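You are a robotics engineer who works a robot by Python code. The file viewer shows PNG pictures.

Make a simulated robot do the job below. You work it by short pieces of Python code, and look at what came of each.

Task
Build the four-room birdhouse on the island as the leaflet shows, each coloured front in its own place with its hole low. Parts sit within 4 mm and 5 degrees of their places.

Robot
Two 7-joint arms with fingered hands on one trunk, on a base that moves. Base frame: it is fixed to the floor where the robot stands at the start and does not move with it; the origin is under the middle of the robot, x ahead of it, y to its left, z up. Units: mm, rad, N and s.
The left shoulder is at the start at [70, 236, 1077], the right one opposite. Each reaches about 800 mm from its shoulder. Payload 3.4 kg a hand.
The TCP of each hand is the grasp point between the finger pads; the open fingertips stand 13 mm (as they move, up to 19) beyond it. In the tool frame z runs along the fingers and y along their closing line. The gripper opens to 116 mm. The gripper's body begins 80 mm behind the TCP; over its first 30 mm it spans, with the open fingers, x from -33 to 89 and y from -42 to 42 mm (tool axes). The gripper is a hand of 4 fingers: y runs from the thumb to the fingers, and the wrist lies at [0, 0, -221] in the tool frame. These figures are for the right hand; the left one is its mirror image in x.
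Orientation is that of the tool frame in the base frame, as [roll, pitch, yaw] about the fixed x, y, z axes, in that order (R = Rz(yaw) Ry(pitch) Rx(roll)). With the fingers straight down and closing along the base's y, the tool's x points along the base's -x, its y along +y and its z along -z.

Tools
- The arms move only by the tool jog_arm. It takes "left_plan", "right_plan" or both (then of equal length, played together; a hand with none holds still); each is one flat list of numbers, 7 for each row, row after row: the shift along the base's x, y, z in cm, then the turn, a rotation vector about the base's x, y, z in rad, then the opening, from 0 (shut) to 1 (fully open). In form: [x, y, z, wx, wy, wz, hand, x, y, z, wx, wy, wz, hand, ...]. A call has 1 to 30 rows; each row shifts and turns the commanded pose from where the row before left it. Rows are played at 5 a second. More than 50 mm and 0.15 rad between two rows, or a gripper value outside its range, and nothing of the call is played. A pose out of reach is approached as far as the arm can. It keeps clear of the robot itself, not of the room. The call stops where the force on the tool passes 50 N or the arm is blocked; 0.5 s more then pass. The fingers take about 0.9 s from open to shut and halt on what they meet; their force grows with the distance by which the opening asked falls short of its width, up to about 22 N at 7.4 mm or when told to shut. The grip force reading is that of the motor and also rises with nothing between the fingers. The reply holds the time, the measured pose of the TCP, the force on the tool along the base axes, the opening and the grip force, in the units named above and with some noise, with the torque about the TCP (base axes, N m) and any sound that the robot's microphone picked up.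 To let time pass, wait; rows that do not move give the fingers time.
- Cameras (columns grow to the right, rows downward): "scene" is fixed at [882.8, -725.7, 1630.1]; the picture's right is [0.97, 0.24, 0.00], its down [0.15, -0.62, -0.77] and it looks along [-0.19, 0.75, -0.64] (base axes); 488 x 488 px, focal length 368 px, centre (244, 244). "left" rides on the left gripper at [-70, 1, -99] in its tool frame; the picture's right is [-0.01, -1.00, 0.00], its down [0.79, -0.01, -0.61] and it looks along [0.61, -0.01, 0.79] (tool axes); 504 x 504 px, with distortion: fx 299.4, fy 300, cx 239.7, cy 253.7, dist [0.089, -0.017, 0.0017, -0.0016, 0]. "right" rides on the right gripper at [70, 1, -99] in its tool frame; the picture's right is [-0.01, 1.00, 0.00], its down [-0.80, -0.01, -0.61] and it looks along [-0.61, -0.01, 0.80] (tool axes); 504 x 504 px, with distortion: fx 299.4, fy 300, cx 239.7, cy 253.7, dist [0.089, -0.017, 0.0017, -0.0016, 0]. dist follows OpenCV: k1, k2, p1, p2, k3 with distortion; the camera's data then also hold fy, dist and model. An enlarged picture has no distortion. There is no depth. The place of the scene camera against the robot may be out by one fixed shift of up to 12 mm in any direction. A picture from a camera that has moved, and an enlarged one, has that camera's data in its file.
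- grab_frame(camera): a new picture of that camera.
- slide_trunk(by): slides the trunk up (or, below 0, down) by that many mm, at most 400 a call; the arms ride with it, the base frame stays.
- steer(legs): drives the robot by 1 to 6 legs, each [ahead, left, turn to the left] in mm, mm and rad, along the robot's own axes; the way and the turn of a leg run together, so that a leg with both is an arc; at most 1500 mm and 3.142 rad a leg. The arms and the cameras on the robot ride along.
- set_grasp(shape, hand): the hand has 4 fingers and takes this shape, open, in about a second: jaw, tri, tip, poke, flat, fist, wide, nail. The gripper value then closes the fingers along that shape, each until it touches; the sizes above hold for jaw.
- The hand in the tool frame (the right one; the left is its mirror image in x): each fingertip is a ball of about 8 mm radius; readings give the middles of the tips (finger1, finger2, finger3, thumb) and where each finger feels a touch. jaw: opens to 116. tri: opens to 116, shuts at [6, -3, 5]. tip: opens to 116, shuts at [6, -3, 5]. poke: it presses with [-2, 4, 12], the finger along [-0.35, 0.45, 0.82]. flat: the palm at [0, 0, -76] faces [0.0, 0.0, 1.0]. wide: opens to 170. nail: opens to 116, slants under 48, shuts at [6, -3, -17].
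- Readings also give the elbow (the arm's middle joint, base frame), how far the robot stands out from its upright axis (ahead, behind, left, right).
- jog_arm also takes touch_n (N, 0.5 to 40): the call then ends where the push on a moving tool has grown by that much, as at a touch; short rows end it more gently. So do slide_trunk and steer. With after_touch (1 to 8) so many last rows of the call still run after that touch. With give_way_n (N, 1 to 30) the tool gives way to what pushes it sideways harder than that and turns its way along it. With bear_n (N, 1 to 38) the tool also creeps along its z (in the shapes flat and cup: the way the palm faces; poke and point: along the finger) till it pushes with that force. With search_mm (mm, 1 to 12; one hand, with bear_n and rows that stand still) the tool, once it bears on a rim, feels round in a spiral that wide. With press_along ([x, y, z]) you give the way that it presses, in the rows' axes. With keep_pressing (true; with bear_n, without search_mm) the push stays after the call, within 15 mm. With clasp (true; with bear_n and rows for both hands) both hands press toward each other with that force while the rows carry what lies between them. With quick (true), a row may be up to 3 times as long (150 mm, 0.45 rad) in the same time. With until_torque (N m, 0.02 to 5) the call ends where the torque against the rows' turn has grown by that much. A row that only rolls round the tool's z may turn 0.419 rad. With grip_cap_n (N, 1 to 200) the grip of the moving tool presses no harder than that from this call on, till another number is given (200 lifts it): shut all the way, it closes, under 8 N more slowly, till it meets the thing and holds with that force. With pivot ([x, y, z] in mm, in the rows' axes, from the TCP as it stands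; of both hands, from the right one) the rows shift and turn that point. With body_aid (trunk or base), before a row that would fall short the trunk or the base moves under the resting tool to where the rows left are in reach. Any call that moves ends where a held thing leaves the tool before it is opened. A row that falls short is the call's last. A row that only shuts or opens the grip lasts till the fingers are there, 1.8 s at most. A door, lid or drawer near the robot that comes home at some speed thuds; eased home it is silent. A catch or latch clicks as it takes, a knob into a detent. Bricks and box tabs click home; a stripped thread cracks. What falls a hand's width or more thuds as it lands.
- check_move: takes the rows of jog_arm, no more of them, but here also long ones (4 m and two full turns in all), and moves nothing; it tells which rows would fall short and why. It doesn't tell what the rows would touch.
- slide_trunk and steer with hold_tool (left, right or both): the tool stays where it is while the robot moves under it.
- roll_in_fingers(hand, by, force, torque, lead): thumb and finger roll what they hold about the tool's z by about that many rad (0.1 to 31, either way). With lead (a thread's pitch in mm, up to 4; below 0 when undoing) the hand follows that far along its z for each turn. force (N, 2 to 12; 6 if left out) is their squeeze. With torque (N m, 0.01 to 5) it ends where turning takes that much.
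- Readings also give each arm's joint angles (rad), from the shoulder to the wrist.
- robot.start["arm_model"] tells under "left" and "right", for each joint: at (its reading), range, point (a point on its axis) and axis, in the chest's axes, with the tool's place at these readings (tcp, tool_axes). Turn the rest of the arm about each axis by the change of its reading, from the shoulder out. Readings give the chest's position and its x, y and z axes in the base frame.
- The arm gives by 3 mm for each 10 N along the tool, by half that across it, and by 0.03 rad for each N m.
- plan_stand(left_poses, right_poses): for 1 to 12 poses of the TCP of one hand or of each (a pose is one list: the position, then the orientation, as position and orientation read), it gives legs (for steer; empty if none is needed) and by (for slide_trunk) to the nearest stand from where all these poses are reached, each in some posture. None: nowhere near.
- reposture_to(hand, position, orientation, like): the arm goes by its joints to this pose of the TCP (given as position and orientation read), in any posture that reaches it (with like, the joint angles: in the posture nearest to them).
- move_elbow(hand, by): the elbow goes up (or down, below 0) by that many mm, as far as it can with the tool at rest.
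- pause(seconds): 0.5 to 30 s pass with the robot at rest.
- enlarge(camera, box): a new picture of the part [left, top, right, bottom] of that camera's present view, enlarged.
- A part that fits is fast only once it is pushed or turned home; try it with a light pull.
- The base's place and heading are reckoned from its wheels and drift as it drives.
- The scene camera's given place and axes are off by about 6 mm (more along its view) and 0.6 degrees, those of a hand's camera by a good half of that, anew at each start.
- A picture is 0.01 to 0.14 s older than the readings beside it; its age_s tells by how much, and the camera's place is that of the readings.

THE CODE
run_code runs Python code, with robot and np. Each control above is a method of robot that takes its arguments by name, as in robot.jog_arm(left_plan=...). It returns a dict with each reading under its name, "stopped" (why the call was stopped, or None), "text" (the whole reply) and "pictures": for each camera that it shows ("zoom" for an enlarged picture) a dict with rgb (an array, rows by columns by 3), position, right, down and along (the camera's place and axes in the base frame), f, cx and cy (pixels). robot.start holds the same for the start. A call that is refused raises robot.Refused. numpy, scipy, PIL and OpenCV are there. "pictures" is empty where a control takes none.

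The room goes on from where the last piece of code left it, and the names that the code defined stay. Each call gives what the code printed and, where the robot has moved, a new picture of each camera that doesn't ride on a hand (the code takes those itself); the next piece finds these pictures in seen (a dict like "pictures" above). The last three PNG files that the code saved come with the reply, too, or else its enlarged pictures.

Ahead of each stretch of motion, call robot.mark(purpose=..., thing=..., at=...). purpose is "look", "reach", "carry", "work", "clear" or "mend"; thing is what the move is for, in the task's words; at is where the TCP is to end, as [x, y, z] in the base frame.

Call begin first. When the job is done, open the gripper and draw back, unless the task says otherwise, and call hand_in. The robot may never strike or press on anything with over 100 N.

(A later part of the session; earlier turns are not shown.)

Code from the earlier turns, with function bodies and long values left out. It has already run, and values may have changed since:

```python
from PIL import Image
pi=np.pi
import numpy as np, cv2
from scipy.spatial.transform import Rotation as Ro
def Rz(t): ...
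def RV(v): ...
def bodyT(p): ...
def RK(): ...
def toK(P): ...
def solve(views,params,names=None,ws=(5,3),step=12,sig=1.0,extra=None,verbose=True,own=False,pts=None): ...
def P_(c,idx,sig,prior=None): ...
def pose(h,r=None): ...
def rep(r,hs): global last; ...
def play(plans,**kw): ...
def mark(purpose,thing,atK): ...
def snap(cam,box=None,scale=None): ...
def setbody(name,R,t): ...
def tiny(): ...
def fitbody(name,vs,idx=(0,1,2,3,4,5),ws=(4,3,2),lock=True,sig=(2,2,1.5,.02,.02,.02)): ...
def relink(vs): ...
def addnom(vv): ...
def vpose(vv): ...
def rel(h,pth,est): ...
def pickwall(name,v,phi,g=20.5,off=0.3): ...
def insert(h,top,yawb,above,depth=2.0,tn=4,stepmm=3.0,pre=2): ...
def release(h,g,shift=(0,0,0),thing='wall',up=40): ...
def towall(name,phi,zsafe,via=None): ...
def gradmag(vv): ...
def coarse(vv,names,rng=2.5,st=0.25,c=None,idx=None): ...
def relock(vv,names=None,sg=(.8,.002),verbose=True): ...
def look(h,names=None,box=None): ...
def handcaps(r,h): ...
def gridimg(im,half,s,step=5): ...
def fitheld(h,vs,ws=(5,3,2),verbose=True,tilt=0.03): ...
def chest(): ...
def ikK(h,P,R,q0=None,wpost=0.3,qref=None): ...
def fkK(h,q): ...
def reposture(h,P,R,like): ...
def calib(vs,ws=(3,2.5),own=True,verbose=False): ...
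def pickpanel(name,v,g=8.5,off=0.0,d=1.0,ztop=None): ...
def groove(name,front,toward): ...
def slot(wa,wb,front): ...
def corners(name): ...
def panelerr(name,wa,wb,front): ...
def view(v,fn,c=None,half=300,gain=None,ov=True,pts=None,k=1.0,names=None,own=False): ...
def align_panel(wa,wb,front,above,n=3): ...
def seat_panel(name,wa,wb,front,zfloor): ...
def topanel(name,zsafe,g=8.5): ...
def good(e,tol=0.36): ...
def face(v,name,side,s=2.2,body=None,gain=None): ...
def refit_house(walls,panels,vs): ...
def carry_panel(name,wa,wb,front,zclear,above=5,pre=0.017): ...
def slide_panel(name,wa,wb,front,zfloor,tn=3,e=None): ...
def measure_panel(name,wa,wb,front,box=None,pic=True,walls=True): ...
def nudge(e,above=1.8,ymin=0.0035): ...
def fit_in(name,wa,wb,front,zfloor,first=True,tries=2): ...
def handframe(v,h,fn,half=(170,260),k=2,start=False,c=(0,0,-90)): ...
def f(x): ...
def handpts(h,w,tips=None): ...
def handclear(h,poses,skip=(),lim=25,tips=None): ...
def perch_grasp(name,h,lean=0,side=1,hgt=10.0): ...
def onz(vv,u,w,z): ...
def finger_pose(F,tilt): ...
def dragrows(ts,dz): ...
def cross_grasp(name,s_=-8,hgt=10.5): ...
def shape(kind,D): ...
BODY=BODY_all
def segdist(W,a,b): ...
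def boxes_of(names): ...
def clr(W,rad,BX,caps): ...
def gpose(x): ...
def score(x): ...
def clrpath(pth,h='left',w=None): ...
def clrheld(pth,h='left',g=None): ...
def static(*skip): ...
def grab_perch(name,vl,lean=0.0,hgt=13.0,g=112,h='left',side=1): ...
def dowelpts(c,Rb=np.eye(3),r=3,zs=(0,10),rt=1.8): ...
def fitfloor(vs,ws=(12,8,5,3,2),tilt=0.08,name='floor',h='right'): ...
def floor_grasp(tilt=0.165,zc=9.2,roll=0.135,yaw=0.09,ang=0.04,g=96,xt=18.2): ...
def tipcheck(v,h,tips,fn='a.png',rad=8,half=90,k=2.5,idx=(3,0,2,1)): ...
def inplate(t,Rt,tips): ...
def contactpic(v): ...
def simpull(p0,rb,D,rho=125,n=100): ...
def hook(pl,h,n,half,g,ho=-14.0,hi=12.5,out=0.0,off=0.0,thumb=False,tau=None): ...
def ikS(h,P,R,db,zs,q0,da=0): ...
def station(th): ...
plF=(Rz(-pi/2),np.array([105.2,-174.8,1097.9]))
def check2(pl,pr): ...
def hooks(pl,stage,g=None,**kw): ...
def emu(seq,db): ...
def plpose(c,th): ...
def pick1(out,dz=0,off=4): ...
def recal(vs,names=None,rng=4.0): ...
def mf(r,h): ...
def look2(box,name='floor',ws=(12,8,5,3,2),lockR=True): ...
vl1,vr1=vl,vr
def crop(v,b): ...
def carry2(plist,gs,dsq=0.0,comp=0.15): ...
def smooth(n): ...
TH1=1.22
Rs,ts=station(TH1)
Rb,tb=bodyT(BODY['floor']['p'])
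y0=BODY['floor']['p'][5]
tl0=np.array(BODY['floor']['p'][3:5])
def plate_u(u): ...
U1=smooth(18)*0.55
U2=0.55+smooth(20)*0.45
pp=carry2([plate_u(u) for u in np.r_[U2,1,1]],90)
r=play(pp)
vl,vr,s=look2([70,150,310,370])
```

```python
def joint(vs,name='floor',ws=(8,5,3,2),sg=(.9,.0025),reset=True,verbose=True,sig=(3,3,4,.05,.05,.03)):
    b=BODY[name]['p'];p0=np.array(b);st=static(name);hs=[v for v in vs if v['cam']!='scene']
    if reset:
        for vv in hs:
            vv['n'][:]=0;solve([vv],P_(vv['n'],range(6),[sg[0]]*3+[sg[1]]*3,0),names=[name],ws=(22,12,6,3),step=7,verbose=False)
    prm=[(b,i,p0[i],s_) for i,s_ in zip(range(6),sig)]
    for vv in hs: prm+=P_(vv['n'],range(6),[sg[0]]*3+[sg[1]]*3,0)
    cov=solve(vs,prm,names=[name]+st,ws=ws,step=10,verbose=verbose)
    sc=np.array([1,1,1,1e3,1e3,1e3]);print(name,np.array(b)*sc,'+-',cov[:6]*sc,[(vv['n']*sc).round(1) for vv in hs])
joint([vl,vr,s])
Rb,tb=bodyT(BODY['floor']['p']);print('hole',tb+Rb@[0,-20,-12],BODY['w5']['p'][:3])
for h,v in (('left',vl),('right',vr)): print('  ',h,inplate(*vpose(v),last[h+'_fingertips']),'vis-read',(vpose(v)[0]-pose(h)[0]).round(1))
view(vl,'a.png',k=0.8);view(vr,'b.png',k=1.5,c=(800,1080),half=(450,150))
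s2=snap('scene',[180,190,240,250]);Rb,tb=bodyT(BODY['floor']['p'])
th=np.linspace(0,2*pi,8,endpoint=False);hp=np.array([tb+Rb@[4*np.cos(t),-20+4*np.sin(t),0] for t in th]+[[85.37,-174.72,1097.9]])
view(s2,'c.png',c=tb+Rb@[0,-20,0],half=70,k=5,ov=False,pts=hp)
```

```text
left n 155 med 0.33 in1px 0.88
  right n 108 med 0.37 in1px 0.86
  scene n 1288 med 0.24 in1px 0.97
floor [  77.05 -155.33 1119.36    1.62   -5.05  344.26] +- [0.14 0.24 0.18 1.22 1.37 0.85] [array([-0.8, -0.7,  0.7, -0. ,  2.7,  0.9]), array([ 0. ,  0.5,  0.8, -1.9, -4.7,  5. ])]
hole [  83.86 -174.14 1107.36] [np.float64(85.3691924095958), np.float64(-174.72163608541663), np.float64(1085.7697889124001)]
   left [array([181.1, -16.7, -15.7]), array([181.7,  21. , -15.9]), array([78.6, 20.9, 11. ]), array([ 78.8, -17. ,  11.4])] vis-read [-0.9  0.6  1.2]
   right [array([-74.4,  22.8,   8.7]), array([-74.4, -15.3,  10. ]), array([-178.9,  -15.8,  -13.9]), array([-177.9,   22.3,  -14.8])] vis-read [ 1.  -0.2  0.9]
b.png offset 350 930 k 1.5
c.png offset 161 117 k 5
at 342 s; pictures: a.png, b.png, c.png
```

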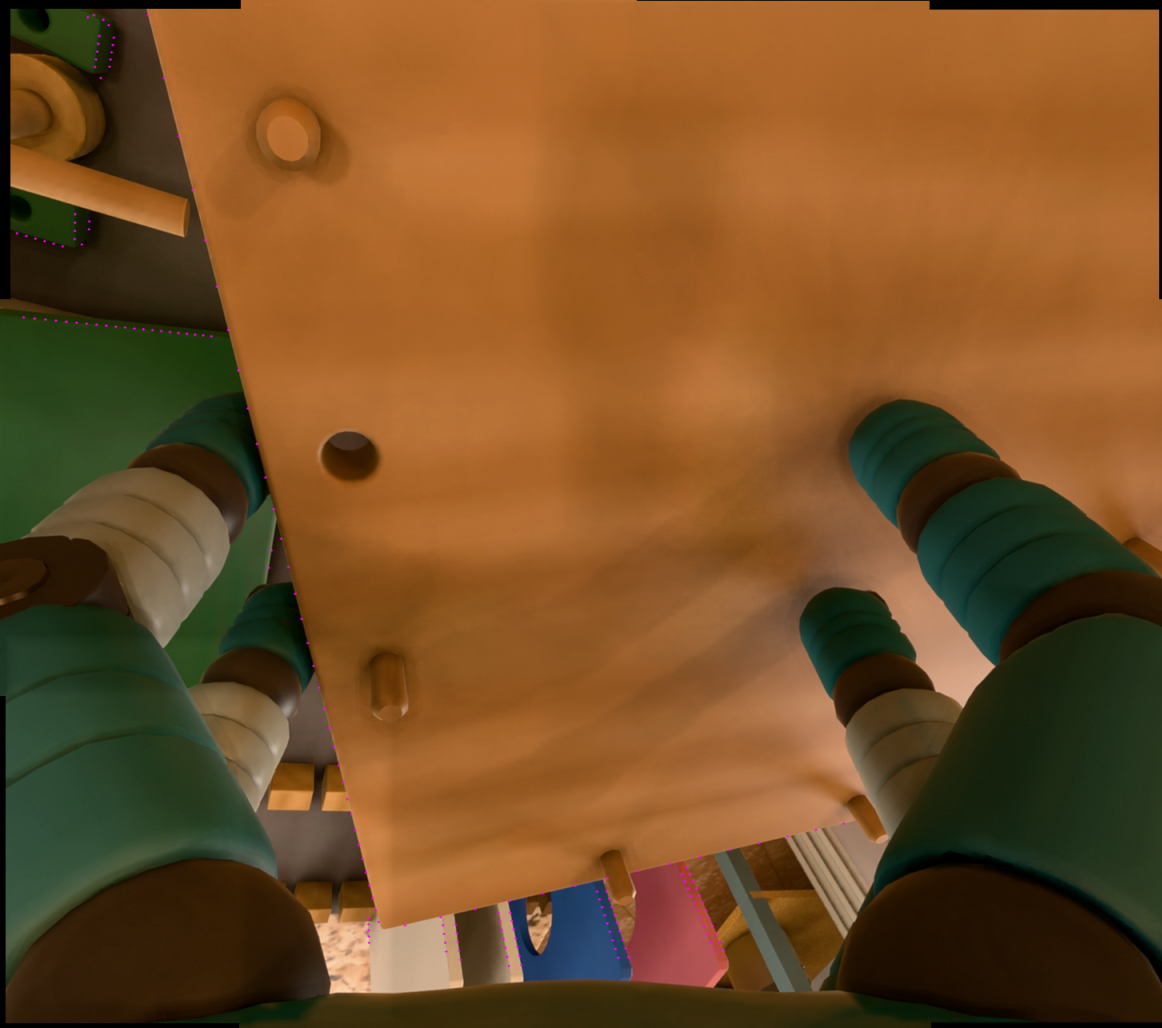

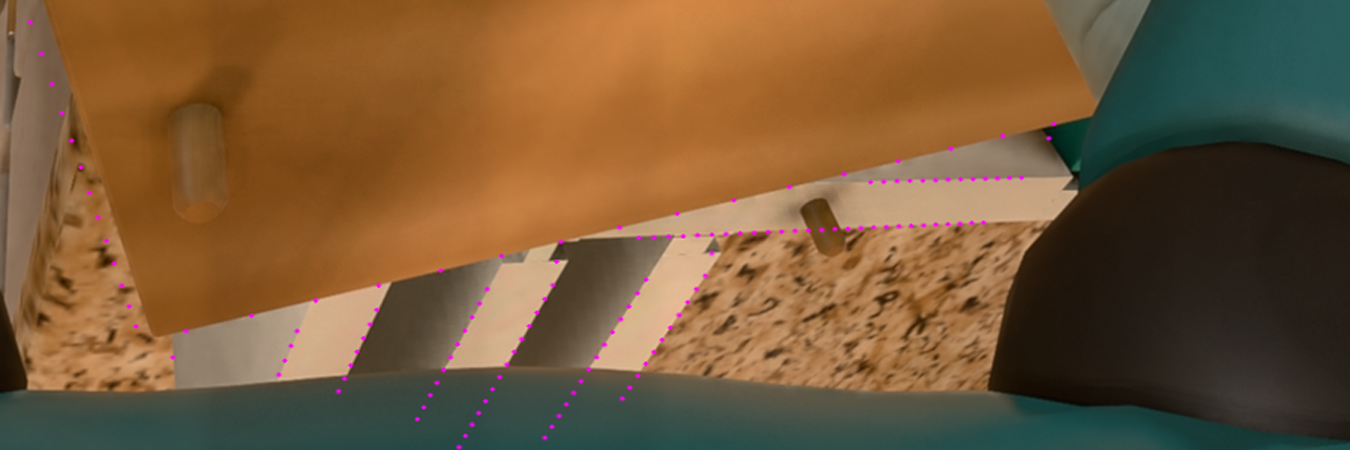

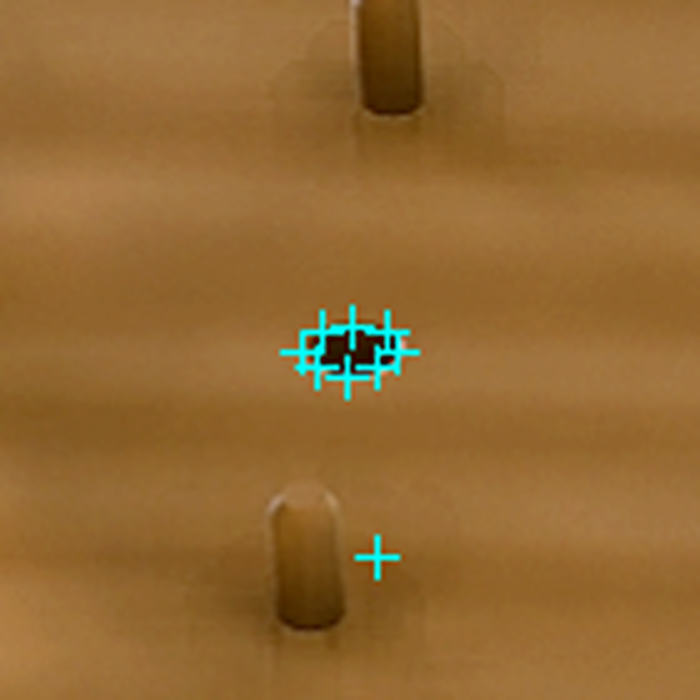

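```python
BODY['floor']['p'][:]=[77.3,-155.1,1119.0,0.0015,-0.0045,0.3445]
yw=0.3445;Rs=Rz(yw);ts=np.array([85.37,-174.72,1097.9])-Rs@[0,-20,0]
pp=carry2([(Rs,ts+[0,0,d]) for d in (19,16,13.5,11.5,9.5,7,4.5,2,0.3,0,0,0)],90)
r=play(pp,touch_n=3.5)
for h in ('left','right'): print(h,mf(r,h),r[h+'_fingertips'],r.get(h+'_touch'))
setbody('floor',Rs,ts)
s=snap('scene',[70,150,310,370]);fitbody('floor',[s],ws=(8,5,3,2),sig=(.7,.7,4,.03,.03,.02))
view(s,'c.png',k=0.8)
```

```text
t 345.3 stopped: None
 left K=[ 201.6 -110.  1101.3] phi=1.9207 tilt=[-97.8 228.3] F=[ 7.1  1.9 -2.1] T=[ 0.01  0.01 -0.01] w=90.4 g=0.0 q=[ 1.37  0.68 -1.62  1.36  1.67 -1.48  1.01]
 right K=[ -39.9 -193.7 1101.3] phi=1.9267 tilt=[  72.3 -233.5] F=[-5.6 -1.7 -1.7] T=[-0.03 -0.01 -0.02] w=90.7 g=1.3 q=[ 1.5  -0.17 -1.89  1.95  1.14 -1.39  1.87]
   ["left joints allow a turn about the tool's z of: [4.014, -1.92]", "right joints allow a turn about the tool's z of: [1.745, -4.887]", 'left_mean force=[6.64, 1.54, -1.78]', 'left_touch=[[-19.3, 47.3, 2.3], [19.4, 47.6, 2.0], None, None]', 'right_mean force=[-7.03, -1.92, -1.53]', 'right_touch=[None, None, [-19.8, -51.4, 1.8], [18.9, -49.9, 0.8]]']
left [ 6.4  2.2 -1.8] [[-18.7, 53.0, 5.2], [19.0, 53.7, 4.7], [19.0, -52.9, 4.8], [-18.9, -52.8, 4.9]] [[-19.3, 47.3, 2.3], [19.4, 47.6, 2.0], None, None]
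right [-6.8 -2.7 -1.5] [[19.0, 50.1, 5.7], [-18.5, 50.9, 5.0], [-18.9, -57.2, 4.0], [19.3, -56.0, 3.8]] [None, None, [-19.8, -51.4, 1.8], [18.9, -49.9, 0.8]]
  scene n 137 med 0.18 in1px 0.9
floor [  79.32 -155.07 1097.94    4.05    4.42  346.1 ] +- [0.21 0.44 0.33 1.57 1.97 1.99]
at 345 s; pictures: scene, c.png
```

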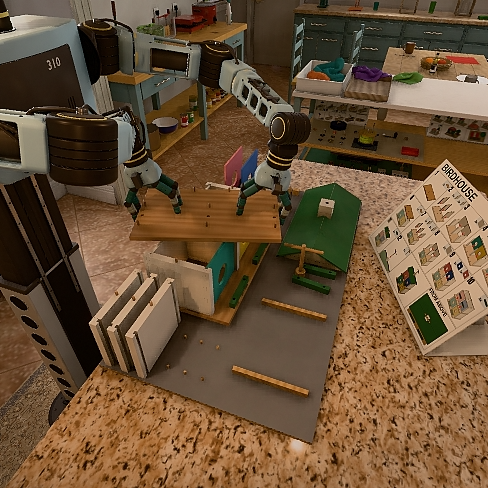

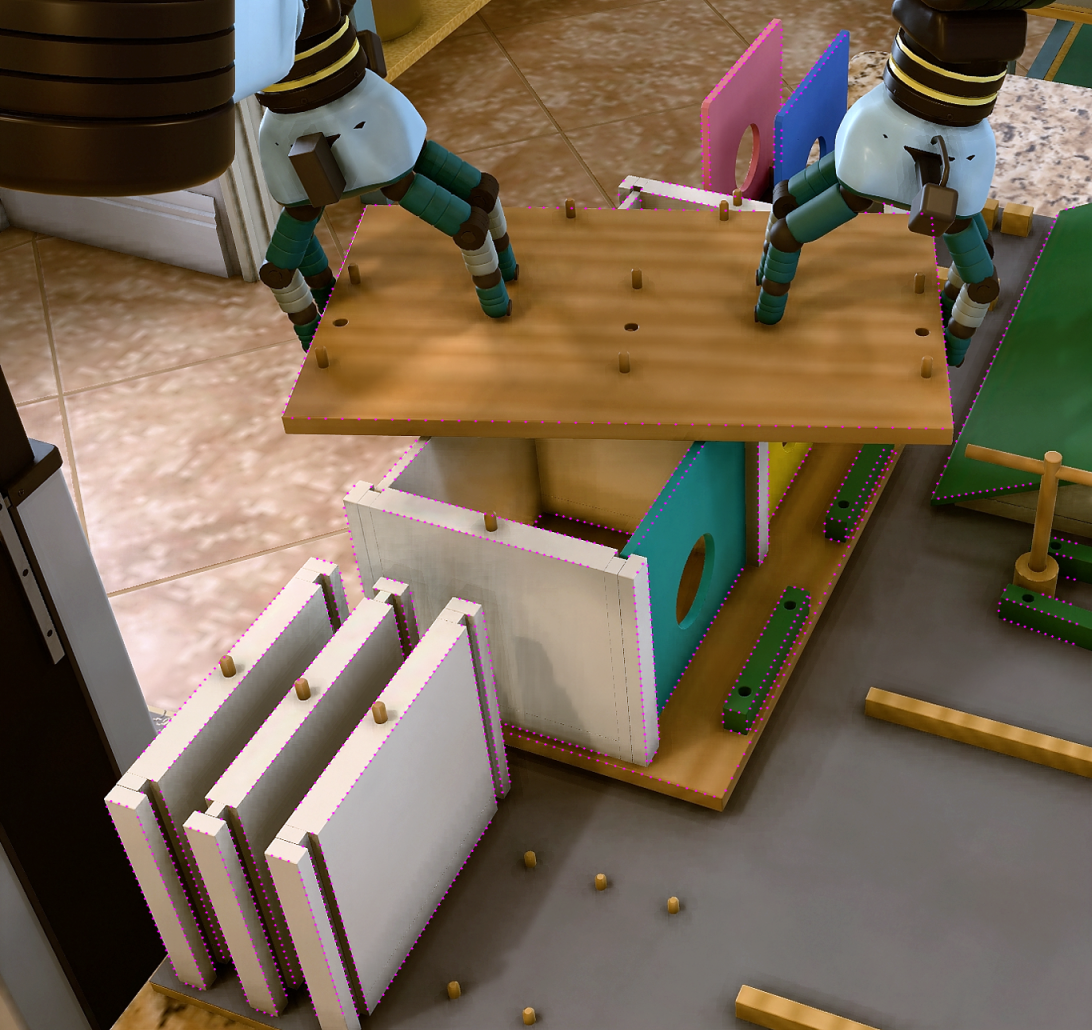

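```python
pL,RL=pose('left');pR,RR=pose('right');nb=Rs[:,0]
mark('clear','mid floor',pR-nb*13+[0,0,40])
seq=[(1.5,-1.0),(4,-1.2),(7,-1.0),(10,0),(12.5,3)]
pl_=[(pL+nb*d+[0,0,z],RL,90) for d,z in seq];pr_=[(pR-nb*d+[0,0,z],RR,90) for d,z in seq]
r=play({'left':pl_,'right':pr_})
for h in ('left','right'): print(h,mf(r,h),r[h+'_fingertips'],r.get(h+'_touch'))
s=snap('scene',[70,150,310,370]);fitbody('floor',[s],ws=(8,5,3,2),sig=(.7,.7,2,.03,.03,.02))
def pick2(out,dz=0,ho=-10,sl=13,sr=-5,g=64,pl=None):
    pl=pl or bodyT(BODY['floor']['p'])
    l=hook(pl,'left',(0,1),105,g,ho=ho,hi=13.5,out=out,off=-sl);q=hook(pl,'right',(0,-1),105,g,ho=ho,hi=13.5,thumb=True,out=out,off=sr)
    return (l[0]+[0,0,dz],l[1],g),(q[0]+[0,0,dz],q[1],g)
for o in (4,0,-6):
    a_,b_=pick2(o);print(o,a_[0],b_[0],handclear('left',[a_],skip=['floor']),handclear('right',[b_],skip=['floor']))
print(inplate(*pick2(0)[0][:2],[[19,40,5],[-19,40,5]]),inplate(*pick2(0)[1][:2],[[19,-40,5],[-19,-40,5]]))
view(s,'c.png',k=0.8)
```

```text
t 347.8 stopped: None
 left K=[ 210.8 -108.2 1103.4] phi=1.9197 tilt=[-96.2 236.1] F=[-0.3 -0.  -0.3] T=[-0.01 -0.01 -0.02] w=89.5 g=0.1 q=[ 1.38  0.64 -1.61  1.29  1.68 -1.51  0.97]
 right K=[ -49.5 -199.1 1104. ] phi=1.9237 tilt=[  73.9 -237. ] F=[ 0.5 -0.   0.3] T=[ 0.   -0.02 -0.01] w=91.9 g=0.0 q=[ 1.5  -0.17 -1.89  1.99  1.13 -1.41  1.9 ]
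   ["left joints allow a turn about the tool's z of: [3.84, -2.094]", "right joints allow a turn about the tool's z of: [1.745, -4.712]"]
left [-0.3 -0.  -0.3] [[-18.7, 51.9, 3.8], [19.0, 53.7, 4.7], [19.0, -52.9, 4.8], [-18.9, -52.8, 4.9]] None
right [ 0.5 -0.   0.3] [[18.3, 52.1, 4.3], [-18.4, 52.5, 5.2], [-19.1, -53.1, 4.9], [19.0, -53.6, 5.2]] None
  scene n 142 med 0.31 in1px 0.96
floor [  79.22 -154.78 1097.17    2.09    2.24  345.85] +- [0.21 0.42 0.31 1.52 1.91 1.85]
4 [  64.27  -74.91 1103.9 ] [ 101.73 -231.97 1103.49] {'w6': 4.0, 'b3': 6.4} {'w5': 17.5, 'teal': 11.1}
0 [  65.63  -78.67 1103.89] [ 100.38 -228.21 1103.5 ] {'w6': 7.0, 'b3': 7.7} {'w5': 16.9, 'teal': 12.3}
-6 [  67.66  -84.32 1103.88] [  98.34 -222.57 1103.52] {'w6': 10.9, 'b3': 9.7} {'w5': 16.8, 'teal': 14.1}
[array([ -6., 113., -10.]), array([ 32., 113., -10.])] [array([ -24., -113.,  -10.]), array([  14., -113.,  -10.])]
at 348 s; pictures: scene, c.png
```

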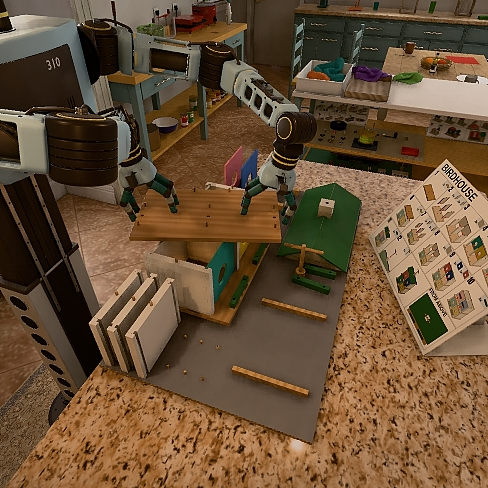

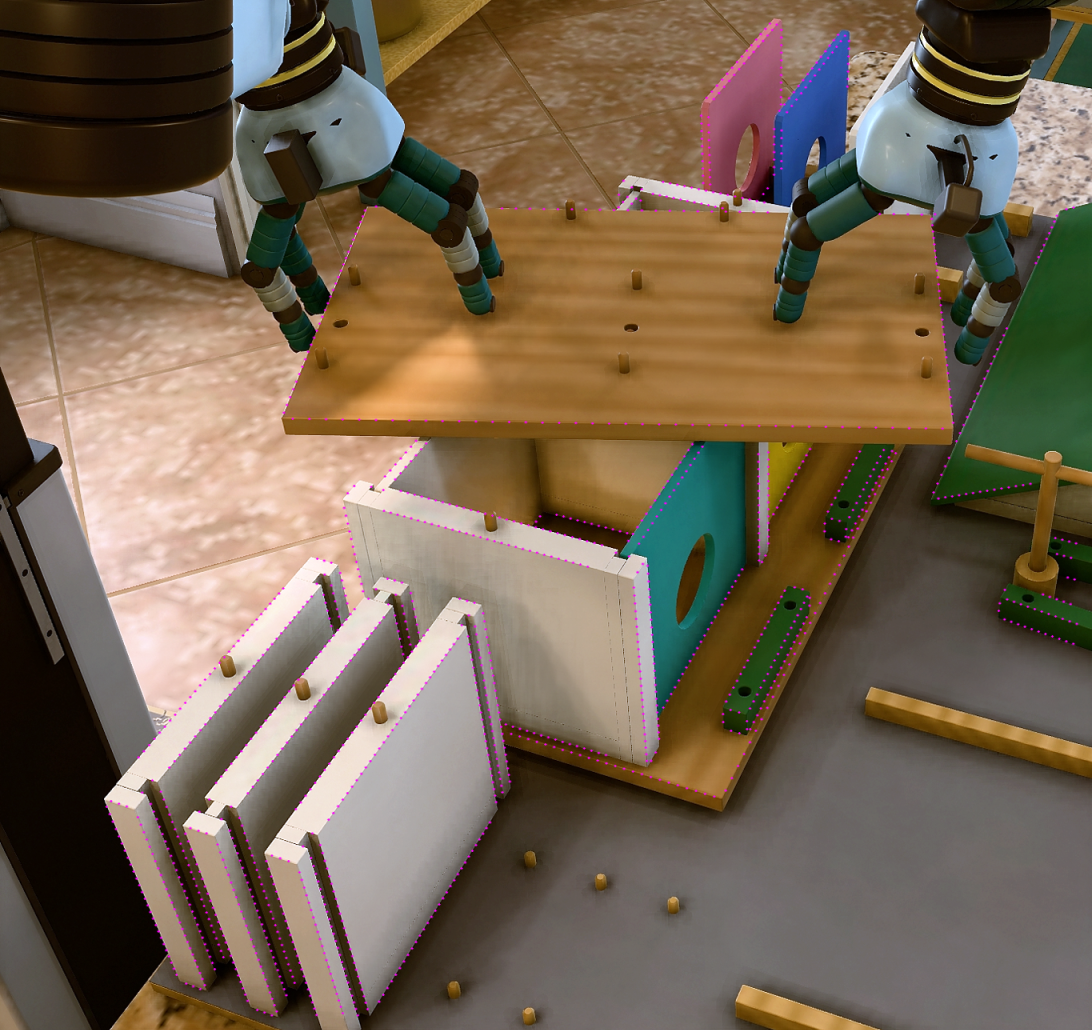

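```python
BODY['floor']['p'][:]=[79.0,-155.3,1097.5,-0.004,0.002,0.3455]
plS=bodyT(BODY['floor']['p']);cS=plS[1]
E=pick2(4.5,24,g=58)
def swing(h,e,n=19):
    p,R=pose(h);out=[]
    for u in smooth(n):
        w=np.interp(u,[0,0.12,0.9,1],[0,0,0.98,1]);A=Rz(w*pi/2);B=Rz((w-1)*pi/2)
        P=(1-w)*(cS+A@(p-cS))+w*(cS+B@(e[0]-cS));P[2]=np.interp(u,[0,0.13,0.22,0.85,1],[p[2],1136,1146,1146,e[0][2]])
        Ra,Rb_=A@R,B@e[1];out.append((P,RV(Ro.from_matrix(Rb_@Ra.T).as_rotvec()*w)@Ra,90+(e[2]-90)*np.clip(w*1.4,0,1)))
    return out
pl_,pr_=swing('left',E[0]),swing('right',E[1])
print(check2(pl_,pr_)[:150]);print(handclear('left',pl_),handclear('right',pr_))
mark('reach','mid floor',pick2(0,g=58)[1][0])
r=play({'left':pl_,'right':pr_})
vl=snap('left');addnom(vl);vr=snap('right');addnom(vr);s=snap('scene',[70,150,310,370])
for v in (vl,vr): relock(v,names=static('floor'))
joint([vl,vr,s],reset=False,sig=(1,1,1,.02,.02,.01))
for h,v in (('left',vl),('right',vr)): print('  ',h,inplate(*vpose(v),last[h+'_fingertips']),'vis-read',(vpose(v)[0]-pose(h)[0]).round(1))
view(vl,'a.png',k=0.6);view(vr,'b.png',k=0.6)
```

```text
every row is in reach
left fingertips at the last pose, as now bent (base frame): [[610.0, 128.0, 1109.0], [573.0, 119.0, 1108.0], [597.0, 22.0, 1142.
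{'floor': 6.9, 'w6': 21.2, 'yellow': 23.3, 'b3': 22.8} {'floor': 2.7, 'w5': 23.6, 'b4': 24.5}
t 352.2 stopped: None
 left K=[  64.5  -72.3 1126.4] phi=-2.7983 tilt=[-304.3 -101.8] F=[ 0.1 -0.6  0.8] T=[-0.    0.01  0.02] w=57.8 g=0.1 q=[ 1.28  1.48 -1.61  2.32  1.46 -1.05  2.72]
 right K=[ 103.5 -235.6 1129.3] phi=-2.8023 tilt=[291.7 106. ] F=[-0.3  0.3 -0.3] T=[-0.02 -0.    0.02] w=58.0 g=0.2 q=[ 1.54  0.28 -1.8   1.68  1.68 -1.06 -0.55]
   ["left joints allow a turn about the tool's z of: [5.585, -0.175]", "right joints allow a turn about the tool's z of: [4.189, -2.443]"]
  left n 54 med 0.31 in1px 0.89
  right n 88 med 0.18 in1px 0.94
  left n 113 med 0.4 in1px 0.94
  right n 153 med 0.3 in1px 0.95
  scene n 1374 med 0.21 in1px 0.97
floor [  79.27 -154.61 1097.04    1.84    0.65  344.48] +- [0.16 0.14 0.16 1.24 1.23 0.98] [array([-1.4,  0.2, -0.4, -3.4,  0.7, -0.1]), array([ 0.9, -0.2, -1.1, -1.1, -2.2,  0.5])]
   left [array([ 33.6, 117.2,  14.4]), array([ -3.4, 117.8,  14. ]), array([-4. , 46. , 38.1]), array([33.8, 47.5, 37.8])] vis-read [0.6 1.4 1.2]
   right [array([-25.7, -47.2,  39.5]), array([ 13. , -47.4,  38.7]), array([  11.9, -117.4,   16.2]), array([ -25.6, -117.5,   17. ])] vis-read [-1.9 -0.4  0.3]
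at 352 s; pictures: scene, a.png, b.png
```

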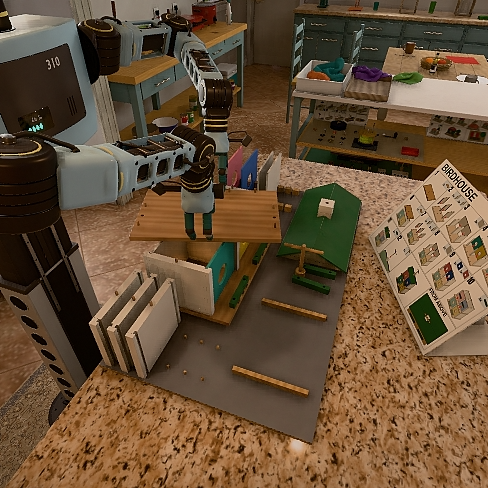

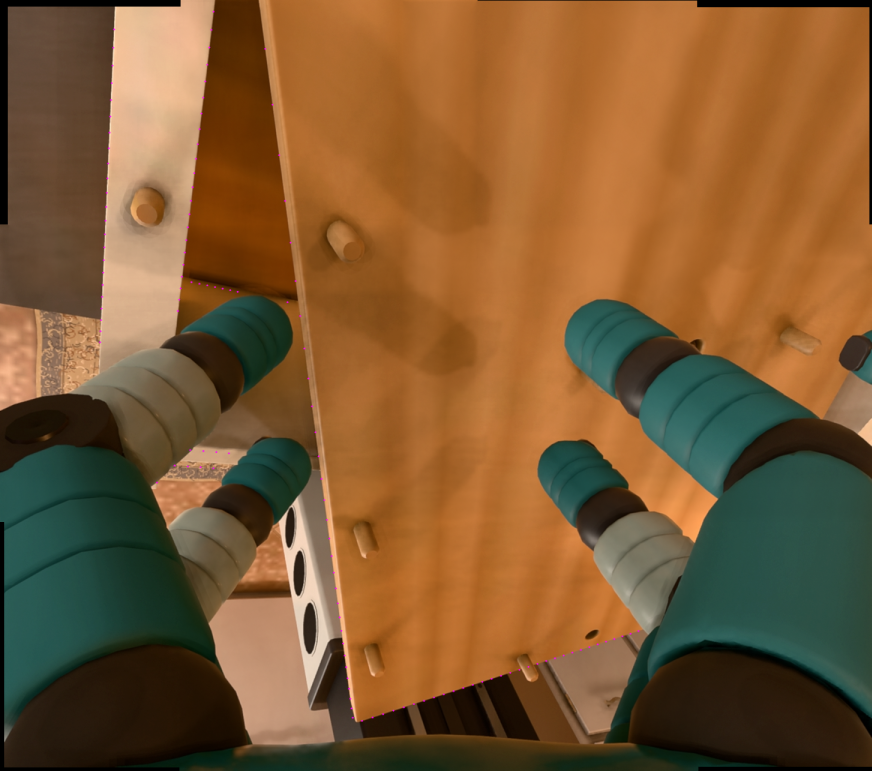

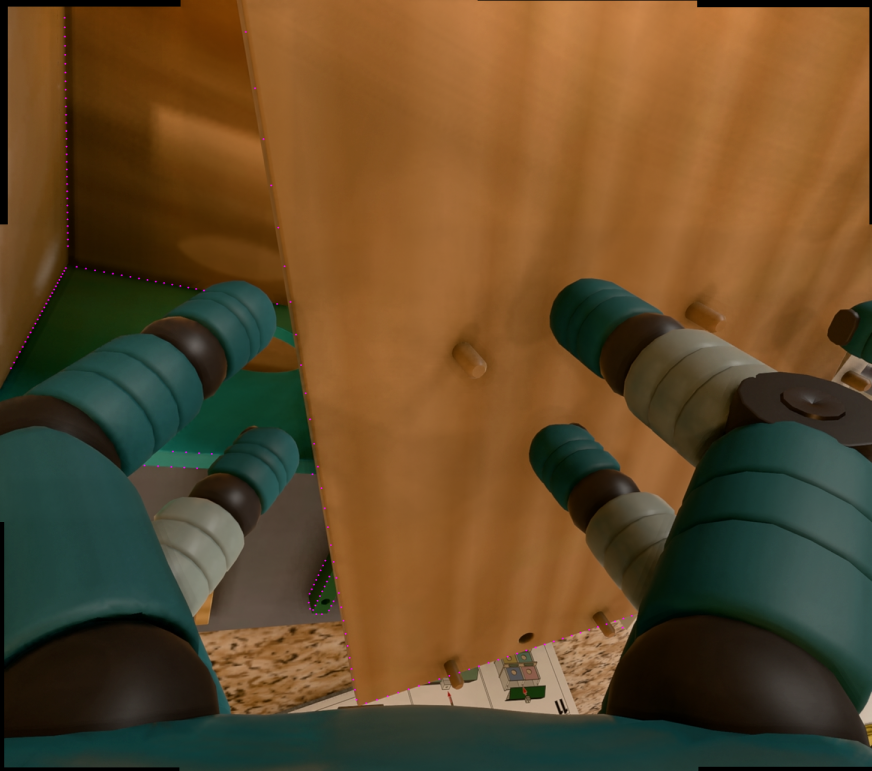

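```python
eL,eR=vpose(vl),vpose(vr)
seq=[pick2(o,dz,g=58,ho=-10) for o,dz in ((4,21),(4,16),(3.5,10.5),(3,5.5),(2,2),(0.7,0.3))]
r=play({'left':rel('left',[a for a,_ in seq],eL),'right':rel('right',[b for _,b in seq],eR)},touch_n=3)
vl=look('left');vr=look('right')
for h,v in (('left',vl),('right',vr)):
    print(h,inplate(*vpose(v),r[h+'_fingertips']),r.get(h+'_touch'))
view(vl,'a.png',k=0.6);view(vr,'b.png',k=0.6)
```

```text
t 353.9 stopped: None
 left K=[  63.8  -75.2 1102.8] phi=-2.7893 tilt=[-298.  -113.6] F=[-0.1 -0.7 -0.2] T=[-0.05 -0.03 -0.04] w=57.8 g=0.1 q=[ 1.22  1.45 -1.64  2.3   1.38 -0.99  2.75]
 right K=[ 104.2 -232.  1102.9] phi=-2.7943 tilt=[298.3 113. ] F=[ 0.5 -0.5 -0.3] T=[-0.03  0.04 -0.02] w=58.0 g=0.1 q=[ 1.48  0.25 -1.82  1.63  1.65 -1.02 -0.58]
   ["left joints allow a turn about the tool's z of: [5.76, -0.175]", "right joints allow a turn about the tool's z of: [3.665, -2.269]"]
  left n 109 med 0.36 in1px 0.95
  visual pose [  63.74  -74.21 1103.2 ] vs reading [-0.07  0.95  0.4 ] [ 2.14  3.55 -1.4 ]
  right n 101 med 0.3 in1px 0.87
  visual pose [ 103.25 -232.96 1102.89] vs reading [-0.93 -0.99 -0.01] [ 1.33  0.35 -0.74]
left [array([ 31. , 114.7,  -9.8]), array([ -6. , 115. , -10.4]), array([-6.1, 43. , 13.5]), array([31.7, 44.9, 13.4])] None
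right [array([-23.3, -45.2,  13.2]), array([ 15.4, -45.1,  12.3]), array([  14.8, -114.8,  -11. ]), array([ -22.7, -115.3,  -10.1])] None
at 354 s; pictures: scene, a.png, b.png
```

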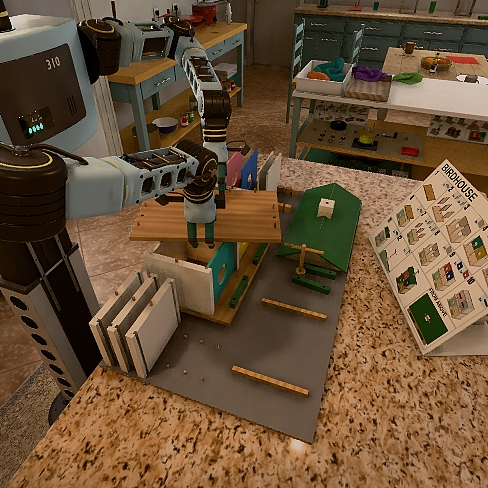

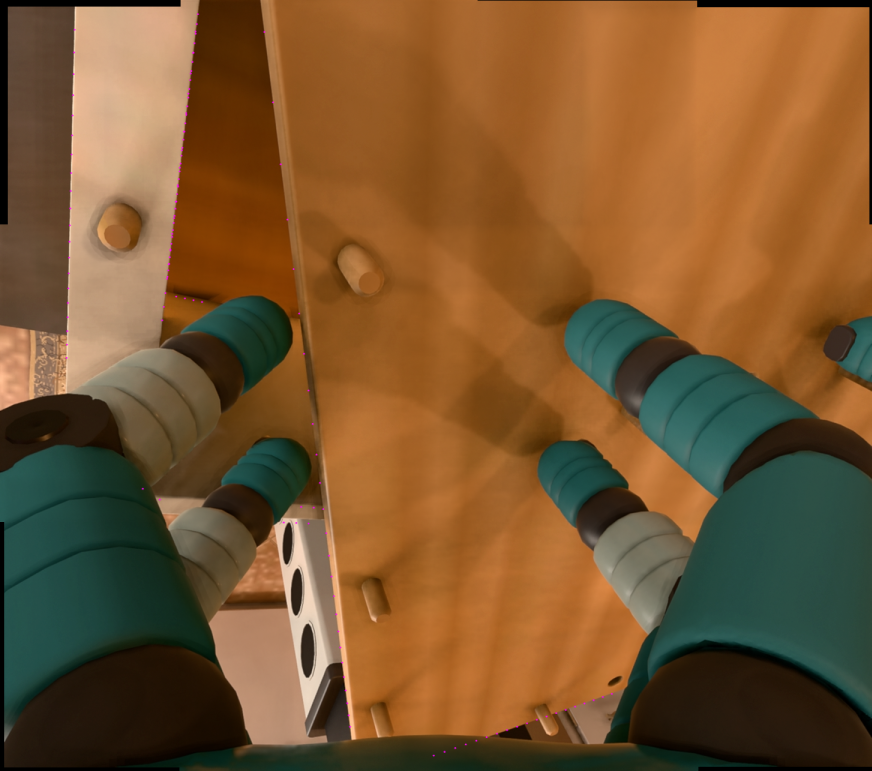

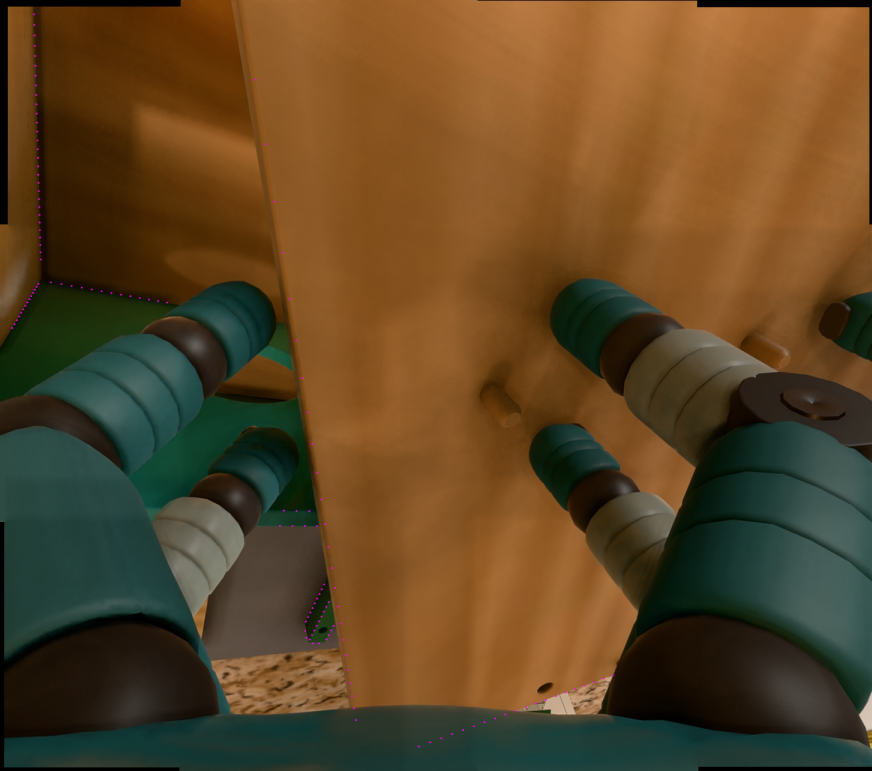

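```python
pL,RL=pose('left');pR,RR=pose('right');nb=bodyT(BODY['floor']['p'])[0][:,1]
mark('work','mid floor',pR+nb*9)
ds=(2,4.5,7,9,9,9,9)
r=play({'left':[(pL-nb*d+[0,0,-1.2],RL,58) for d in ds],'right':[(pR+nb*d+[0,0,-0.4],RR,58) for d in ds]})
for h in ('left','right'): print(h,mf(r,h),r[h+'_fingertips'],r.get(h+'_touch'))
tiny()
```

```text
t 355.9 stopped: None
 left K=[  65.1  -80.9 1102.8] phi=-2.7903 tilt=[-293.1 -110.5] F=[-2.3  6.7 -0.7] T=[ 0.13  0.02 -0.01] w=59.5 g=0.0 q=[ 1.23  1.43 -1.63  2.3   1.37 -1.01  2.78]
 right K=[ 101.8 -225.6 1102.4] phi=-2.7963 tilt=[301.7 114.6] F=[ 2.1 -6.2  0.1] T=[0.04 0.01 0.01] w=59.0 g=1.3 q=[ 1.49  0.23 -1.83  1.63  1.66 -1.01 -0.56]
   ["left joints allow a turn about the tool's z of: [5.76, -0.175]", "right joints allow a turn about the tool's z of: [4.189, -2.443]", 'left_mean force=[-0.88, 7.15, 0.63]', 'left_touch=[[-18.9, 32.8, 7.8], [19.1, 32.7, 6.3], None, None]', 'right_mean force=[1.27, -7.56, 1.13]', 'right_touch=[None, [-21.3, 34.3, 13.5], [-19.1, -33.8, 1.3], [18.8, -34.9, 1.4]]']
left [-1.6  7.   0.6] [[-18.8, 38.7, 5.1], [18.8, 38.9, 5.3], [18.9, -38.2, 4.9], [-18.9, -36.6, 4.5]] [[-18.9, 32.8, 7.8], [19.1, 32.7, 6.3], None, None]
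right [ 2.1 -7.4  1.1] [[19.1, 33.2, 4.2], [-18.8, 33.1, 5.0], [-19.6, -40.6, 4.5], [19.2, -40.6, 5.3]] [None, [-21.3, 34.3, 13.5], [-19.1, -33.8, 1.3], [18.8, -34.9, 1.4]]
at 356 s; pictures: scene, none.png
```

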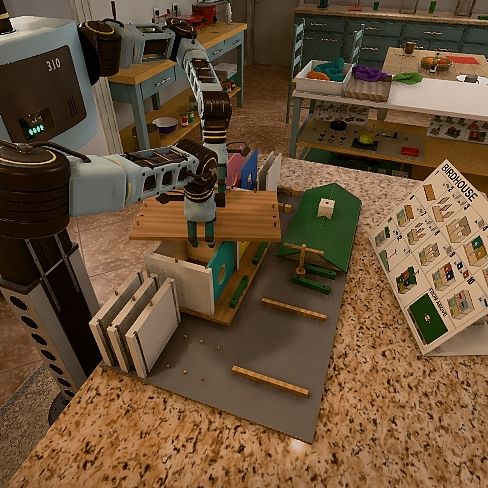

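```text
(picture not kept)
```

```python
pL,RL=pose('left');pR,RR=pose('right')
mark('carry','mid floor',pick2(0,g=58,pl=plF)[1][0])
seq=[(1.0,0.3),(1.5,2),(1.5,5),(1.5,8.5),(1.5,8.5),(1.5,8.5),(1.5,8.5)]
r=play({'left':[(pL-nb*d+[0,0,z],RL,58) for d,z in seq],'right':[(pR+nb*d+[0,0,z],RR,58) for d,z in seq]})
for h in ('left','right'): print(h,mf(r,h),r[h+'_fingertips'],r.get(h+'_touch'))
BODY['floor']['p'][2]+=7.5
def look3(box,ws=(8,5,3,2),name='floor'):
    vl=snap('left');addnom(vl);vr=snap('right');addnom(vr);s=snap('scene',box)
    b=BODY[name]['p'];p0=np.array(b)
    solve([s],[(b,i,p0[i],sg) for i,sg in zip(range(6),[1.5,1.5,3,.03,.03,.02])],names=[name],ws=(12,8,5,3),step=7,verbose=False);print('scene only',np.array(b)*[1,1,1,1e3,1e3,1e3])
    for vv in (vl,vr):
        try: relock(vv,names=static(),verbose=False)
        except Exception as e: vv['n'][:]=0;print('no lock',vv['cam'])
    joint([vl,vr,s],name=name,reset=False,ws=ws)
    for h,v in (('left',vl),('right',vr)): print('  ',h,inplate(*vpose(v),last[h+'_fingertips']),'vis-read',(vpose(v)[0]-pose(h)[0]).round(1))
    return vl,vr,s
vl,vr,s=look3([70,150,310,370])
view(vl,'a.png',k=0.6);view(vr,'b.png',k=0.6);view(s,'c.png',k=0.7)
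```

```text
t 358.0 stopped: None
 left K=[  65.1  -81.8 1109.3] phi=-2.7913 tilt=[-293.9 -108.4] F=[-2.5 10.9 -3.2] T=[ 0.09  0.01 -0.06] w=58.5 g=0.1 q=[ 1.37  1.43 -1.75  2.31  1.4  -1.01  2.79]
 right K=[ 101.9 -225.2 1110.4] phi=-2.7953 tilt=[309.4 115.7] F=[  2.3 -10.6  -0.3] T=[ 0.15  0.03 -0.06] w=56.6 g=2.3 q=[ 1.51  0.24 -1.82  1.64  1.67 -1.02 -0.56]
   ["left joints allow a turn about the tool's z of: [5.76, -0.175]", "right joints allow a turn about the tool's z of: [4.189, -2.443]", 'left_mean force=[-2.07, 11.34, -3.73]', 'left_touch=[[-18.6, 32.9, 6.0], [18.6, 32.4, 6.1], None, None]', 'right_mean force=[1.73, -11.09, 0.46]', 'right_touch=[[19.5, 29.8, 11.7], [-18.1, 31.4, 14.0], [-18.7, -35.6, -2.0], [19.3, -35.5, -1.1]]']
left [-3.3 11.1 -3.7] [[-19.2, 37.9, 4.7], [18.1, 38.4, 4.1], [18.9, -38.2, 4.9], [-18.9, -36.6, 4.5]] [[-18.6, 32.9, 6.0], [18.6, 32.4, 6.1], None, None]
right [  2.9 -10.8   0.5] [[19.5, 29.0, 4.2], [-18.7, 29.8, 4.3], [-19.6, -40.6, 4.5], [18.7, -38.9, 4.3]] [[19.5, 29.8, 11.7], [-18.1, 31.4, 14.0], [-18.7, -35.6, -2.0], [19.3, -35.5, -1.1]]
scene only [  79.77 -155.5  1104.66  -44.79   -5.27  339.93]
  left n 107 med 0.19 in1px 0.93
  right n 69 med 0.24 in1px 0.97
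  scene n 1379 med 0.26 in1px 0.96
floor [  79.8  -155.57 1104.77  -44.75   -5.76  339.03] +- [0.17 0.18 0.18 1.49 1.35 1.38] [array([-0.9, -0. , -0.4, -0.3,  0.2,  0.2]), array([-0.1, -0.1,  0.6,  1. , -1.6, -1.7])]
   left [array([ 29.6, 110.1,  -6.9]), array([ -7.7, 110.2,  -6.8]), array([-7.7, 36.3, 13.1]), array([30.1, 38.4, 13.5])] vis-read [-0.   0.4 -0.2]
   right [array([-22.5, -44.6,   9.1]), array([ 15.7, -43.7,   9.4]), array([  16.9, -109. ,  -16.8]), array([ -21.4, -107.7,  -16.1])] vis-read [-0.5 -0.1 -0.1]
at 358 s; pictures: scene, a.png, b.png, c.png
```

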